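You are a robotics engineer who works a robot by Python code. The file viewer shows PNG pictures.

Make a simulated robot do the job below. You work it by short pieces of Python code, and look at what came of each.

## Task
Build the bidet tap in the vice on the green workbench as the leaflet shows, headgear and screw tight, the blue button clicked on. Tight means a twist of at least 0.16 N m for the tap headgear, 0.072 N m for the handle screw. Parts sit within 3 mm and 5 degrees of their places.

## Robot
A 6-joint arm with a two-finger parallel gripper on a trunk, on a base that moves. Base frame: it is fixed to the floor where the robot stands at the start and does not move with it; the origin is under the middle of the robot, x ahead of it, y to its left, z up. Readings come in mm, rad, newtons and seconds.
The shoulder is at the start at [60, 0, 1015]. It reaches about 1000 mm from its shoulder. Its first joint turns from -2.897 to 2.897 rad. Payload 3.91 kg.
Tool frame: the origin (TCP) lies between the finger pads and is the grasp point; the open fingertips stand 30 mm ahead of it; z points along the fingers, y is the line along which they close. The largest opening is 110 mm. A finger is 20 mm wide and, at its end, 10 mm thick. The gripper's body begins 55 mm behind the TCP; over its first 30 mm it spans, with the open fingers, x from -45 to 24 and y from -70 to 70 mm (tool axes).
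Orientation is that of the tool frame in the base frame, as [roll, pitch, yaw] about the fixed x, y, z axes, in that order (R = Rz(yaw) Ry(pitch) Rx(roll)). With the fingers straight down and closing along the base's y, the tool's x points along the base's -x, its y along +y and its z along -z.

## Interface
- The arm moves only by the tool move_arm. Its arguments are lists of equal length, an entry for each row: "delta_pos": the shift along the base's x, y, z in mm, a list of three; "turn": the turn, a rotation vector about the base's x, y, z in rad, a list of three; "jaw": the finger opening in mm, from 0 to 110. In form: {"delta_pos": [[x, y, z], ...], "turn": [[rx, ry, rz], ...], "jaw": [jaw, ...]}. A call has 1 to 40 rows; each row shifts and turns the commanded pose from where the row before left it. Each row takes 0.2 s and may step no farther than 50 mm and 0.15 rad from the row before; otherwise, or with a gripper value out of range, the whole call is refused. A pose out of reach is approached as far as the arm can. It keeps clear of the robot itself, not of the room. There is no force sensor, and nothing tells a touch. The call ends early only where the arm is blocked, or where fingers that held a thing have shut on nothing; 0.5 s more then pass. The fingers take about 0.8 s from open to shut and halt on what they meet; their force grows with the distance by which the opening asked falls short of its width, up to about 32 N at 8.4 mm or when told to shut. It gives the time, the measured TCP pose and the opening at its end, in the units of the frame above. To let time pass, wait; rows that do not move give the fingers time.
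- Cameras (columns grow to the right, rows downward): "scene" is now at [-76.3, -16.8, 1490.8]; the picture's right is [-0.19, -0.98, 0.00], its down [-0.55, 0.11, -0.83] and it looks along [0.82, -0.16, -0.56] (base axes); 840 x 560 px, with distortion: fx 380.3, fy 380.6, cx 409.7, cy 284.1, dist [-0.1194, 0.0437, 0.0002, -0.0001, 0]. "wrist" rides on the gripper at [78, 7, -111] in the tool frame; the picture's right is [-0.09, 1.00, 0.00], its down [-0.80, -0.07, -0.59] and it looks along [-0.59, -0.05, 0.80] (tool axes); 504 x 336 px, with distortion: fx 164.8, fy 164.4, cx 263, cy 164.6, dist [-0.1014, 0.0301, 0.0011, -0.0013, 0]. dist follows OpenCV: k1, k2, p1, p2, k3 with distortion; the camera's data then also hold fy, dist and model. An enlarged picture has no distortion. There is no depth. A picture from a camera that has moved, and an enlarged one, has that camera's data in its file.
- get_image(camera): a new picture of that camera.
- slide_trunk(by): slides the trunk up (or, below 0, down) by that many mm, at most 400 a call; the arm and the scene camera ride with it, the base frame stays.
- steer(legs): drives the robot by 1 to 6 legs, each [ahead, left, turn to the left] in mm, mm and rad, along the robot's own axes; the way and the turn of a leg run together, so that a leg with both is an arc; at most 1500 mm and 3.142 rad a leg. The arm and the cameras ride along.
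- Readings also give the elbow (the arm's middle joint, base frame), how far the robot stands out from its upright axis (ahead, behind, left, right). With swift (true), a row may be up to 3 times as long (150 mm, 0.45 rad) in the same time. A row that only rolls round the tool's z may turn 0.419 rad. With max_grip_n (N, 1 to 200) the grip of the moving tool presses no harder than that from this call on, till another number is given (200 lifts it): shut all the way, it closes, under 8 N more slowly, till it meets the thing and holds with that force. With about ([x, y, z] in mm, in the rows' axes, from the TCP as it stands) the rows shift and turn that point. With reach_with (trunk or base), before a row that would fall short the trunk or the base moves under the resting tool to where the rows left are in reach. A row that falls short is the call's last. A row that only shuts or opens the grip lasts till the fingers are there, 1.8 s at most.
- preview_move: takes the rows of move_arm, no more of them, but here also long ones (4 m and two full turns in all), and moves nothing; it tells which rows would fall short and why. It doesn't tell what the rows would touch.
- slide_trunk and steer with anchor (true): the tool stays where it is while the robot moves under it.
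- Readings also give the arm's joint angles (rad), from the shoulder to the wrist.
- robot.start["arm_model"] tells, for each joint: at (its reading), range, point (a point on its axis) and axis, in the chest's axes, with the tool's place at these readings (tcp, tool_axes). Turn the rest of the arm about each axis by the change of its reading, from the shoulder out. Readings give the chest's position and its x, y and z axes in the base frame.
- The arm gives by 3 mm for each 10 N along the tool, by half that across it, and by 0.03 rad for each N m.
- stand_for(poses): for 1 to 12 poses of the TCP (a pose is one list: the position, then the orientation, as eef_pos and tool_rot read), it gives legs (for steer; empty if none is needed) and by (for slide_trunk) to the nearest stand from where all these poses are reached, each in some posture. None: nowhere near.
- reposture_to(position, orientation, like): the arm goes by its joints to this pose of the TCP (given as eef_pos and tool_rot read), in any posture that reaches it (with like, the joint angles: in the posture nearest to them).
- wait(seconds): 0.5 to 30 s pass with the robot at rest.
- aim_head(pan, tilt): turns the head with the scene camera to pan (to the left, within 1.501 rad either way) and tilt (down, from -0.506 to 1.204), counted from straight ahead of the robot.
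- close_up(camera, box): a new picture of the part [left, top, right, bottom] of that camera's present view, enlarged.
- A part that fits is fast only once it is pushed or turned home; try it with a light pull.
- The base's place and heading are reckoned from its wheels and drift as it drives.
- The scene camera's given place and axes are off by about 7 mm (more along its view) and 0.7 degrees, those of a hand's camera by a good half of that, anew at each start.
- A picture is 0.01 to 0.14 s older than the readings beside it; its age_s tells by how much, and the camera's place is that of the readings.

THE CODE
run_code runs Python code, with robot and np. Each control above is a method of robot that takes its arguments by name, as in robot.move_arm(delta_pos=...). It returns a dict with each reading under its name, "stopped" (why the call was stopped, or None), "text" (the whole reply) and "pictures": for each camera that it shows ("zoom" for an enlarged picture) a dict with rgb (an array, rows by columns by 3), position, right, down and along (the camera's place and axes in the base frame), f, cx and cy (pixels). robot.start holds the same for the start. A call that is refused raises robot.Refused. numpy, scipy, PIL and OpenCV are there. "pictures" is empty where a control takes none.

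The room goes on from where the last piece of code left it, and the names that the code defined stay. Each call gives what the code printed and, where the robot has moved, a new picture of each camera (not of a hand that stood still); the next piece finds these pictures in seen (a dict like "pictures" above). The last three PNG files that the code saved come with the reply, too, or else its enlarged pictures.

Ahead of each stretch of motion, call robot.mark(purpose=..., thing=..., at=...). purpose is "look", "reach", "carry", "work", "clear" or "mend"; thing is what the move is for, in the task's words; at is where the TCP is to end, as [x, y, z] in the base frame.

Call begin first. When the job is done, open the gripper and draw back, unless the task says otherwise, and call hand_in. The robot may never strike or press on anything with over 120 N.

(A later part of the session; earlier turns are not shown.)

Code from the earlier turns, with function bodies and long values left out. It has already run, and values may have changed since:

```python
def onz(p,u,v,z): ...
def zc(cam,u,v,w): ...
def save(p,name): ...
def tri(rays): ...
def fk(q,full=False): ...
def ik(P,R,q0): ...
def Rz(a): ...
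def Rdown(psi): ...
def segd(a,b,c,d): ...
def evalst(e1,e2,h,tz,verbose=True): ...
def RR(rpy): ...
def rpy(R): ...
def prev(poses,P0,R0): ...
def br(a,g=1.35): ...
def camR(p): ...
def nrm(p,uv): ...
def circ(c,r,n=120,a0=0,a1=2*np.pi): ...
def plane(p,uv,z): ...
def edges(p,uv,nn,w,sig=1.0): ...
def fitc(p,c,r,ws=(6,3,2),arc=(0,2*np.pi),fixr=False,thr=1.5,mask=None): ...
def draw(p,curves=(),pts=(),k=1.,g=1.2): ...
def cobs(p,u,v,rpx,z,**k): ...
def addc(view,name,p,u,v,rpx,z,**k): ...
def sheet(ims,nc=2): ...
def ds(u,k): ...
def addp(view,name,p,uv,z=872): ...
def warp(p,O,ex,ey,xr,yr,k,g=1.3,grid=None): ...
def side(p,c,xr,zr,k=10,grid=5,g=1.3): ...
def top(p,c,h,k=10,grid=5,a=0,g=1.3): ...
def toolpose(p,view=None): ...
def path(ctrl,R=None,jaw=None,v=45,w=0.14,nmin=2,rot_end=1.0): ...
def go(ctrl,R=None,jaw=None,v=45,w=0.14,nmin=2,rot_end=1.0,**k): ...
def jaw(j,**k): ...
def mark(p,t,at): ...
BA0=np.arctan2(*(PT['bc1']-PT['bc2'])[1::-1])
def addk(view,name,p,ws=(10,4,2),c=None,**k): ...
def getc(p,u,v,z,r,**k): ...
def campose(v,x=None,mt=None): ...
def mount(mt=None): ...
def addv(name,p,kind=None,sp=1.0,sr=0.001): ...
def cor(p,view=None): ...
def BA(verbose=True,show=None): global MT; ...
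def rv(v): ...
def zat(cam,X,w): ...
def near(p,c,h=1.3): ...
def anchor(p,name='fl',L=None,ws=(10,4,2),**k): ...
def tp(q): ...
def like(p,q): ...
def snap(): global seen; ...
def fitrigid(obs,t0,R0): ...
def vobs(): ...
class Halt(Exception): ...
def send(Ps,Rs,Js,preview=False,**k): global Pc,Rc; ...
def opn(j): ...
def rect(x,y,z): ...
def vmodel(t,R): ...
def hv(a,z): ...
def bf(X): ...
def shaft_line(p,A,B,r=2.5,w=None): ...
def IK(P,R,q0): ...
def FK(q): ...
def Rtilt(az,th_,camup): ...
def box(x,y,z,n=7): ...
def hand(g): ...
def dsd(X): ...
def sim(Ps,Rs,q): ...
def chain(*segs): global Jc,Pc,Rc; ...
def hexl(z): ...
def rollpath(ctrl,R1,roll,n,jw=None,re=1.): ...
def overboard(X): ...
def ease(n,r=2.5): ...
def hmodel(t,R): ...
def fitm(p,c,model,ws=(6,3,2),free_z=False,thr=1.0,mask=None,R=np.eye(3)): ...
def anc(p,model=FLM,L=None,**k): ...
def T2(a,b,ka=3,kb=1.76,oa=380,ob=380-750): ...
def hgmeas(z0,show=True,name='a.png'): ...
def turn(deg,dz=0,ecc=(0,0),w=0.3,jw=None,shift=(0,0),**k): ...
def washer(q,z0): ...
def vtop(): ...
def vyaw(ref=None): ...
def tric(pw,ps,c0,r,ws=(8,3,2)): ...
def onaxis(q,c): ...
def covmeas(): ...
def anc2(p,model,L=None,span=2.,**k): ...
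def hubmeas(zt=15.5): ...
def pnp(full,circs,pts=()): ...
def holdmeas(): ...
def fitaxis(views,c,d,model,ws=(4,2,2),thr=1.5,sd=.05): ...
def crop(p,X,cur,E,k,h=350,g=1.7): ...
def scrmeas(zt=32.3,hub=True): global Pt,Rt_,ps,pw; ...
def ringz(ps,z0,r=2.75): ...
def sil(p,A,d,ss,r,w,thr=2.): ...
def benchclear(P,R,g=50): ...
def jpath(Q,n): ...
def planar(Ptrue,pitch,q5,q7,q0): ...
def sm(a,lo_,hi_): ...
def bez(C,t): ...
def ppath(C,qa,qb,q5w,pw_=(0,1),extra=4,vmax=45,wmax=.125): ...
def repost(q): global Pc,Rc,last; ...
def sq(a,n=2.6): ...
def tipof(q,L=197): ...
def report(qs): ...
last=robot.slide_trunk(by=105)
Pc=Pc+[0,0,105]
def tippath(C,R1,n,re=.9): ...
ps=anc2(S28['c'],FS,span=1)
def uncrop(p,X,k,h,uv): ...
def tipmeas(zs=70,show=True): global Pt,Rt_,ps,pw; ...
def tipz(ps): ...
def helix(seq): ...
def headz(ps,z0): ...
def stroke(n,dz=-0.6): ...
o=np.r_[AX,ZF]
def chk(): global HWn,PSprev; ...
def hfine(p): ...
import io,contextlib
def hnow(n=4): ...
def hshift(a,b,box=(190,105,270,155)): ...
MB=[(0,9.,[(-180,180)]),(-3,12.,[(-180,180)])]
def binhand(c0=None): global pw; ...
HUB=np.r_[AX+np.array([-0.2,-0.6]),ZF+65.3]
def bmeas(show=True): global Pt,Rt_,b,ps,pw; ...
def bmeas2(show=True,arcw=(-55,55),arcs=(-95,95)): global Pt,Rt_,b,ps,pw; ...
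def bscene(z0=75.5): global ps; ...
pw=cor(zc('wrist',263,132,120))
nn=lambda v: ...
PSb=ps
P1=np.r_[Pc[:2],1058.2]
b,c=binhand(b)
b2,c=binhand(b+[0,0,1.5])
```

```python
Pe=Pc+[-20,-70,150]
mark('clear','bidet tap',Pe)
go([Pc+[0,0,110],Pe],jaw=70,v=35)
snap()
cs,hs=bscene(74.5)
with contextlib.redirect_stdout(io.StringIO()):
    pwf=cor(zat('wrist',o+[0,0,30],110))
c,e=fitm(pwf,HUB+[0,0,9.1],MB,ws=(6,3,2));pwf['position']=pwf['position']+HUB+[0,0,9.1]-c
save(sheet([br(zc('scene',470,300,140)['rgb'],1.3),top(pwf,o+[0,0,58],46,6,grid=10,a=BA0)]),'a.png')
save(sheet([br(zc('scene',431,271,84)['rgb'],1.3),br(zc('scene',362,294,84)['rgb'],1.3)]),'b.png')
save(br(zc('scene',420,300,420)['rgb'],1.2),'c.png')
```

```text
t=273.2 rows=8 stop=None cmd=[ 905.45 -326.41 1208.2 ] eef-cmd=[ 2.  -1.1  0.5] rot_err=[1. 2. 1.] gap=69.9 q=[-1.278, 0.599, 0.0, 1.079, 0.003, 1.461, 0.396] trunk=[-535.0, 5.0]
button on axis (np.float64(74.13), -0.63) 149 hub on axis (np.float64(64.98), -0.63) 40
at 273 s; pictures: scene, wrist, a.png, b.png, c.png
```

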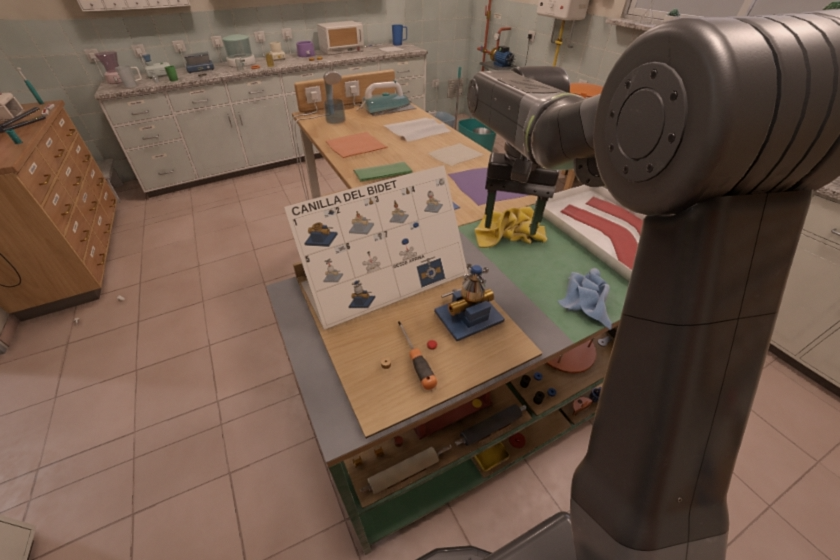

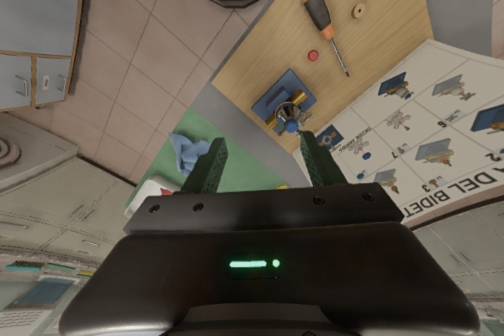

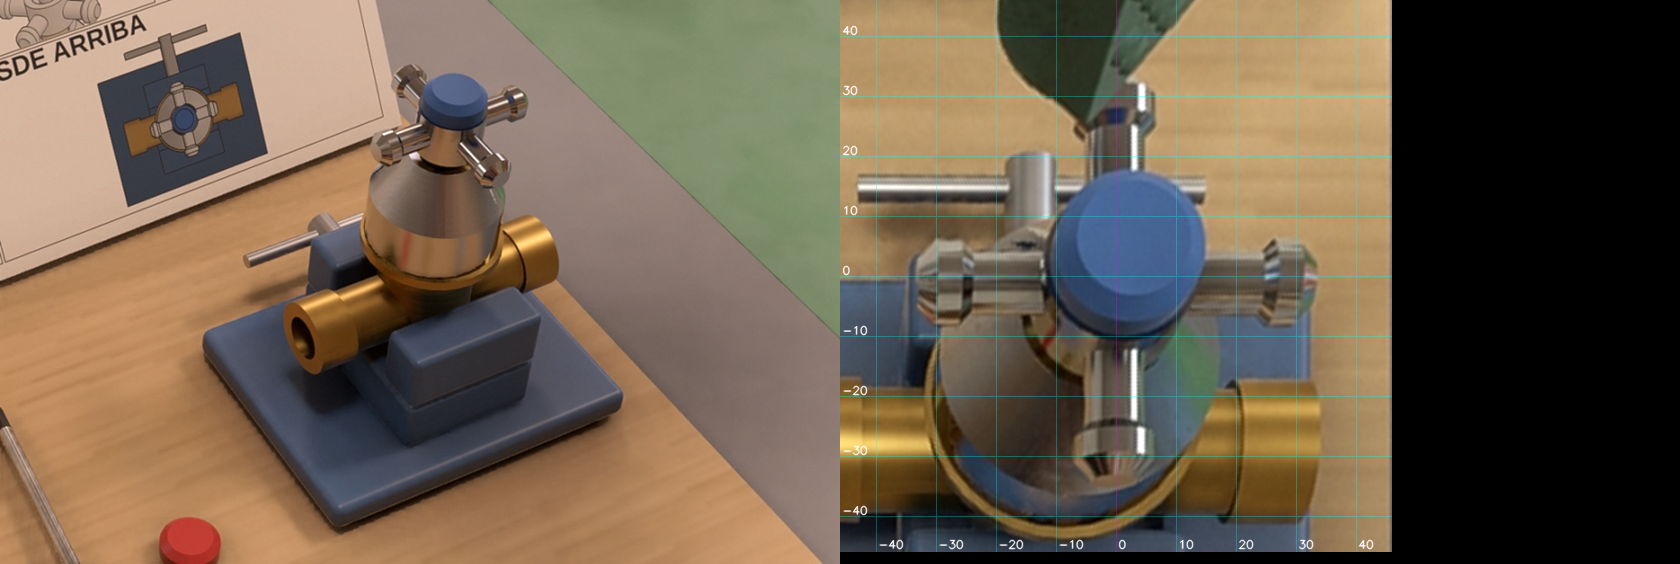

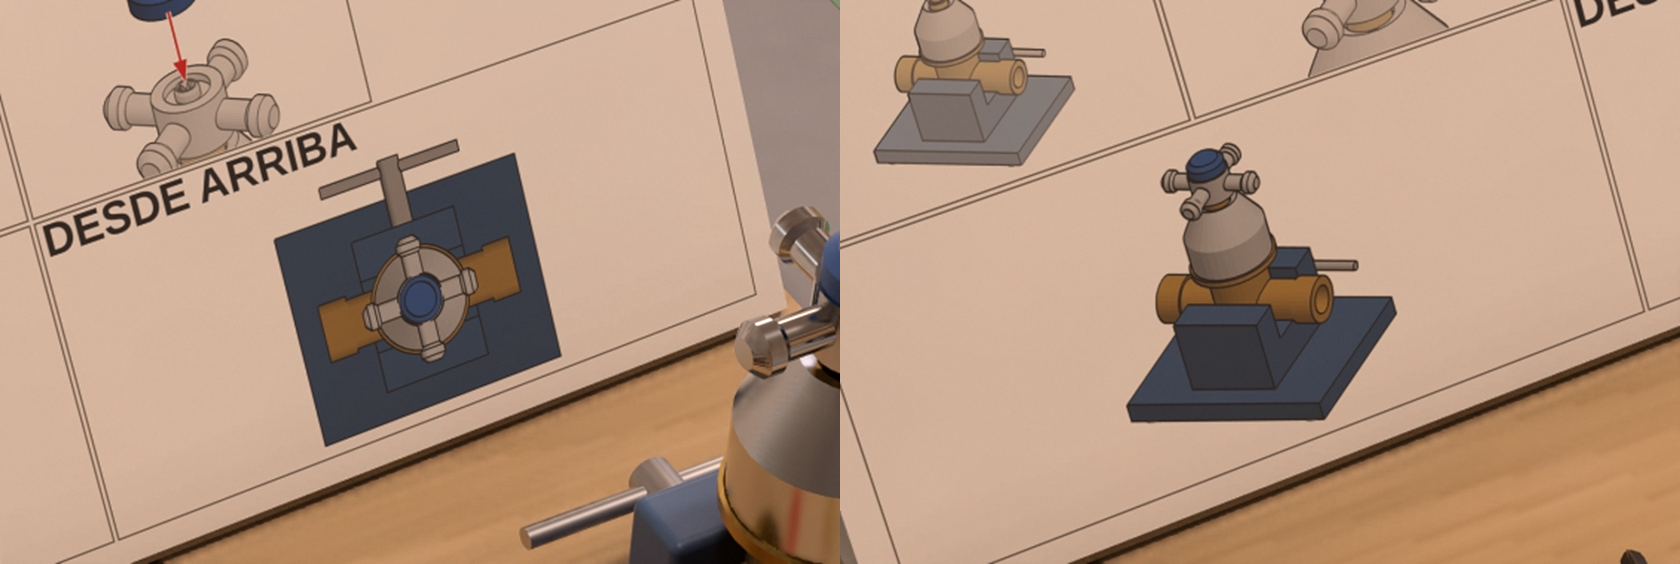

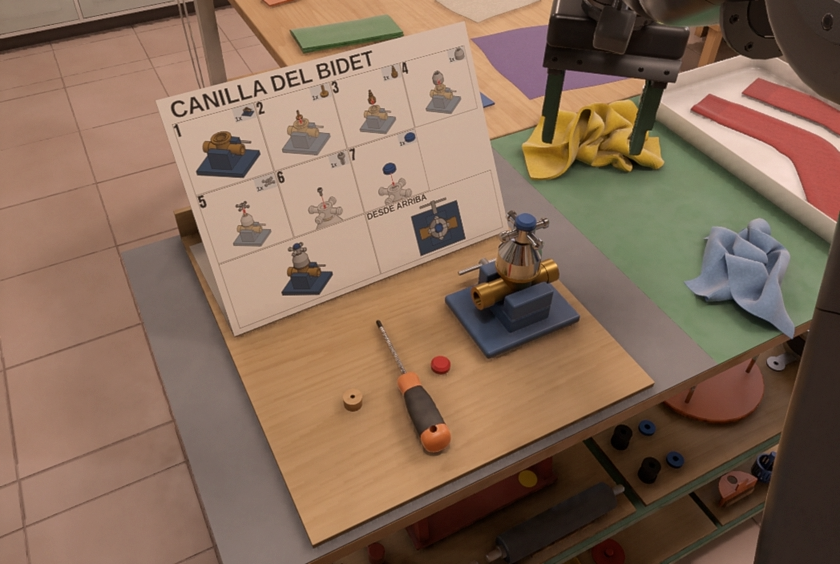

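Request:
hand_in()

```text
Handed in.
```

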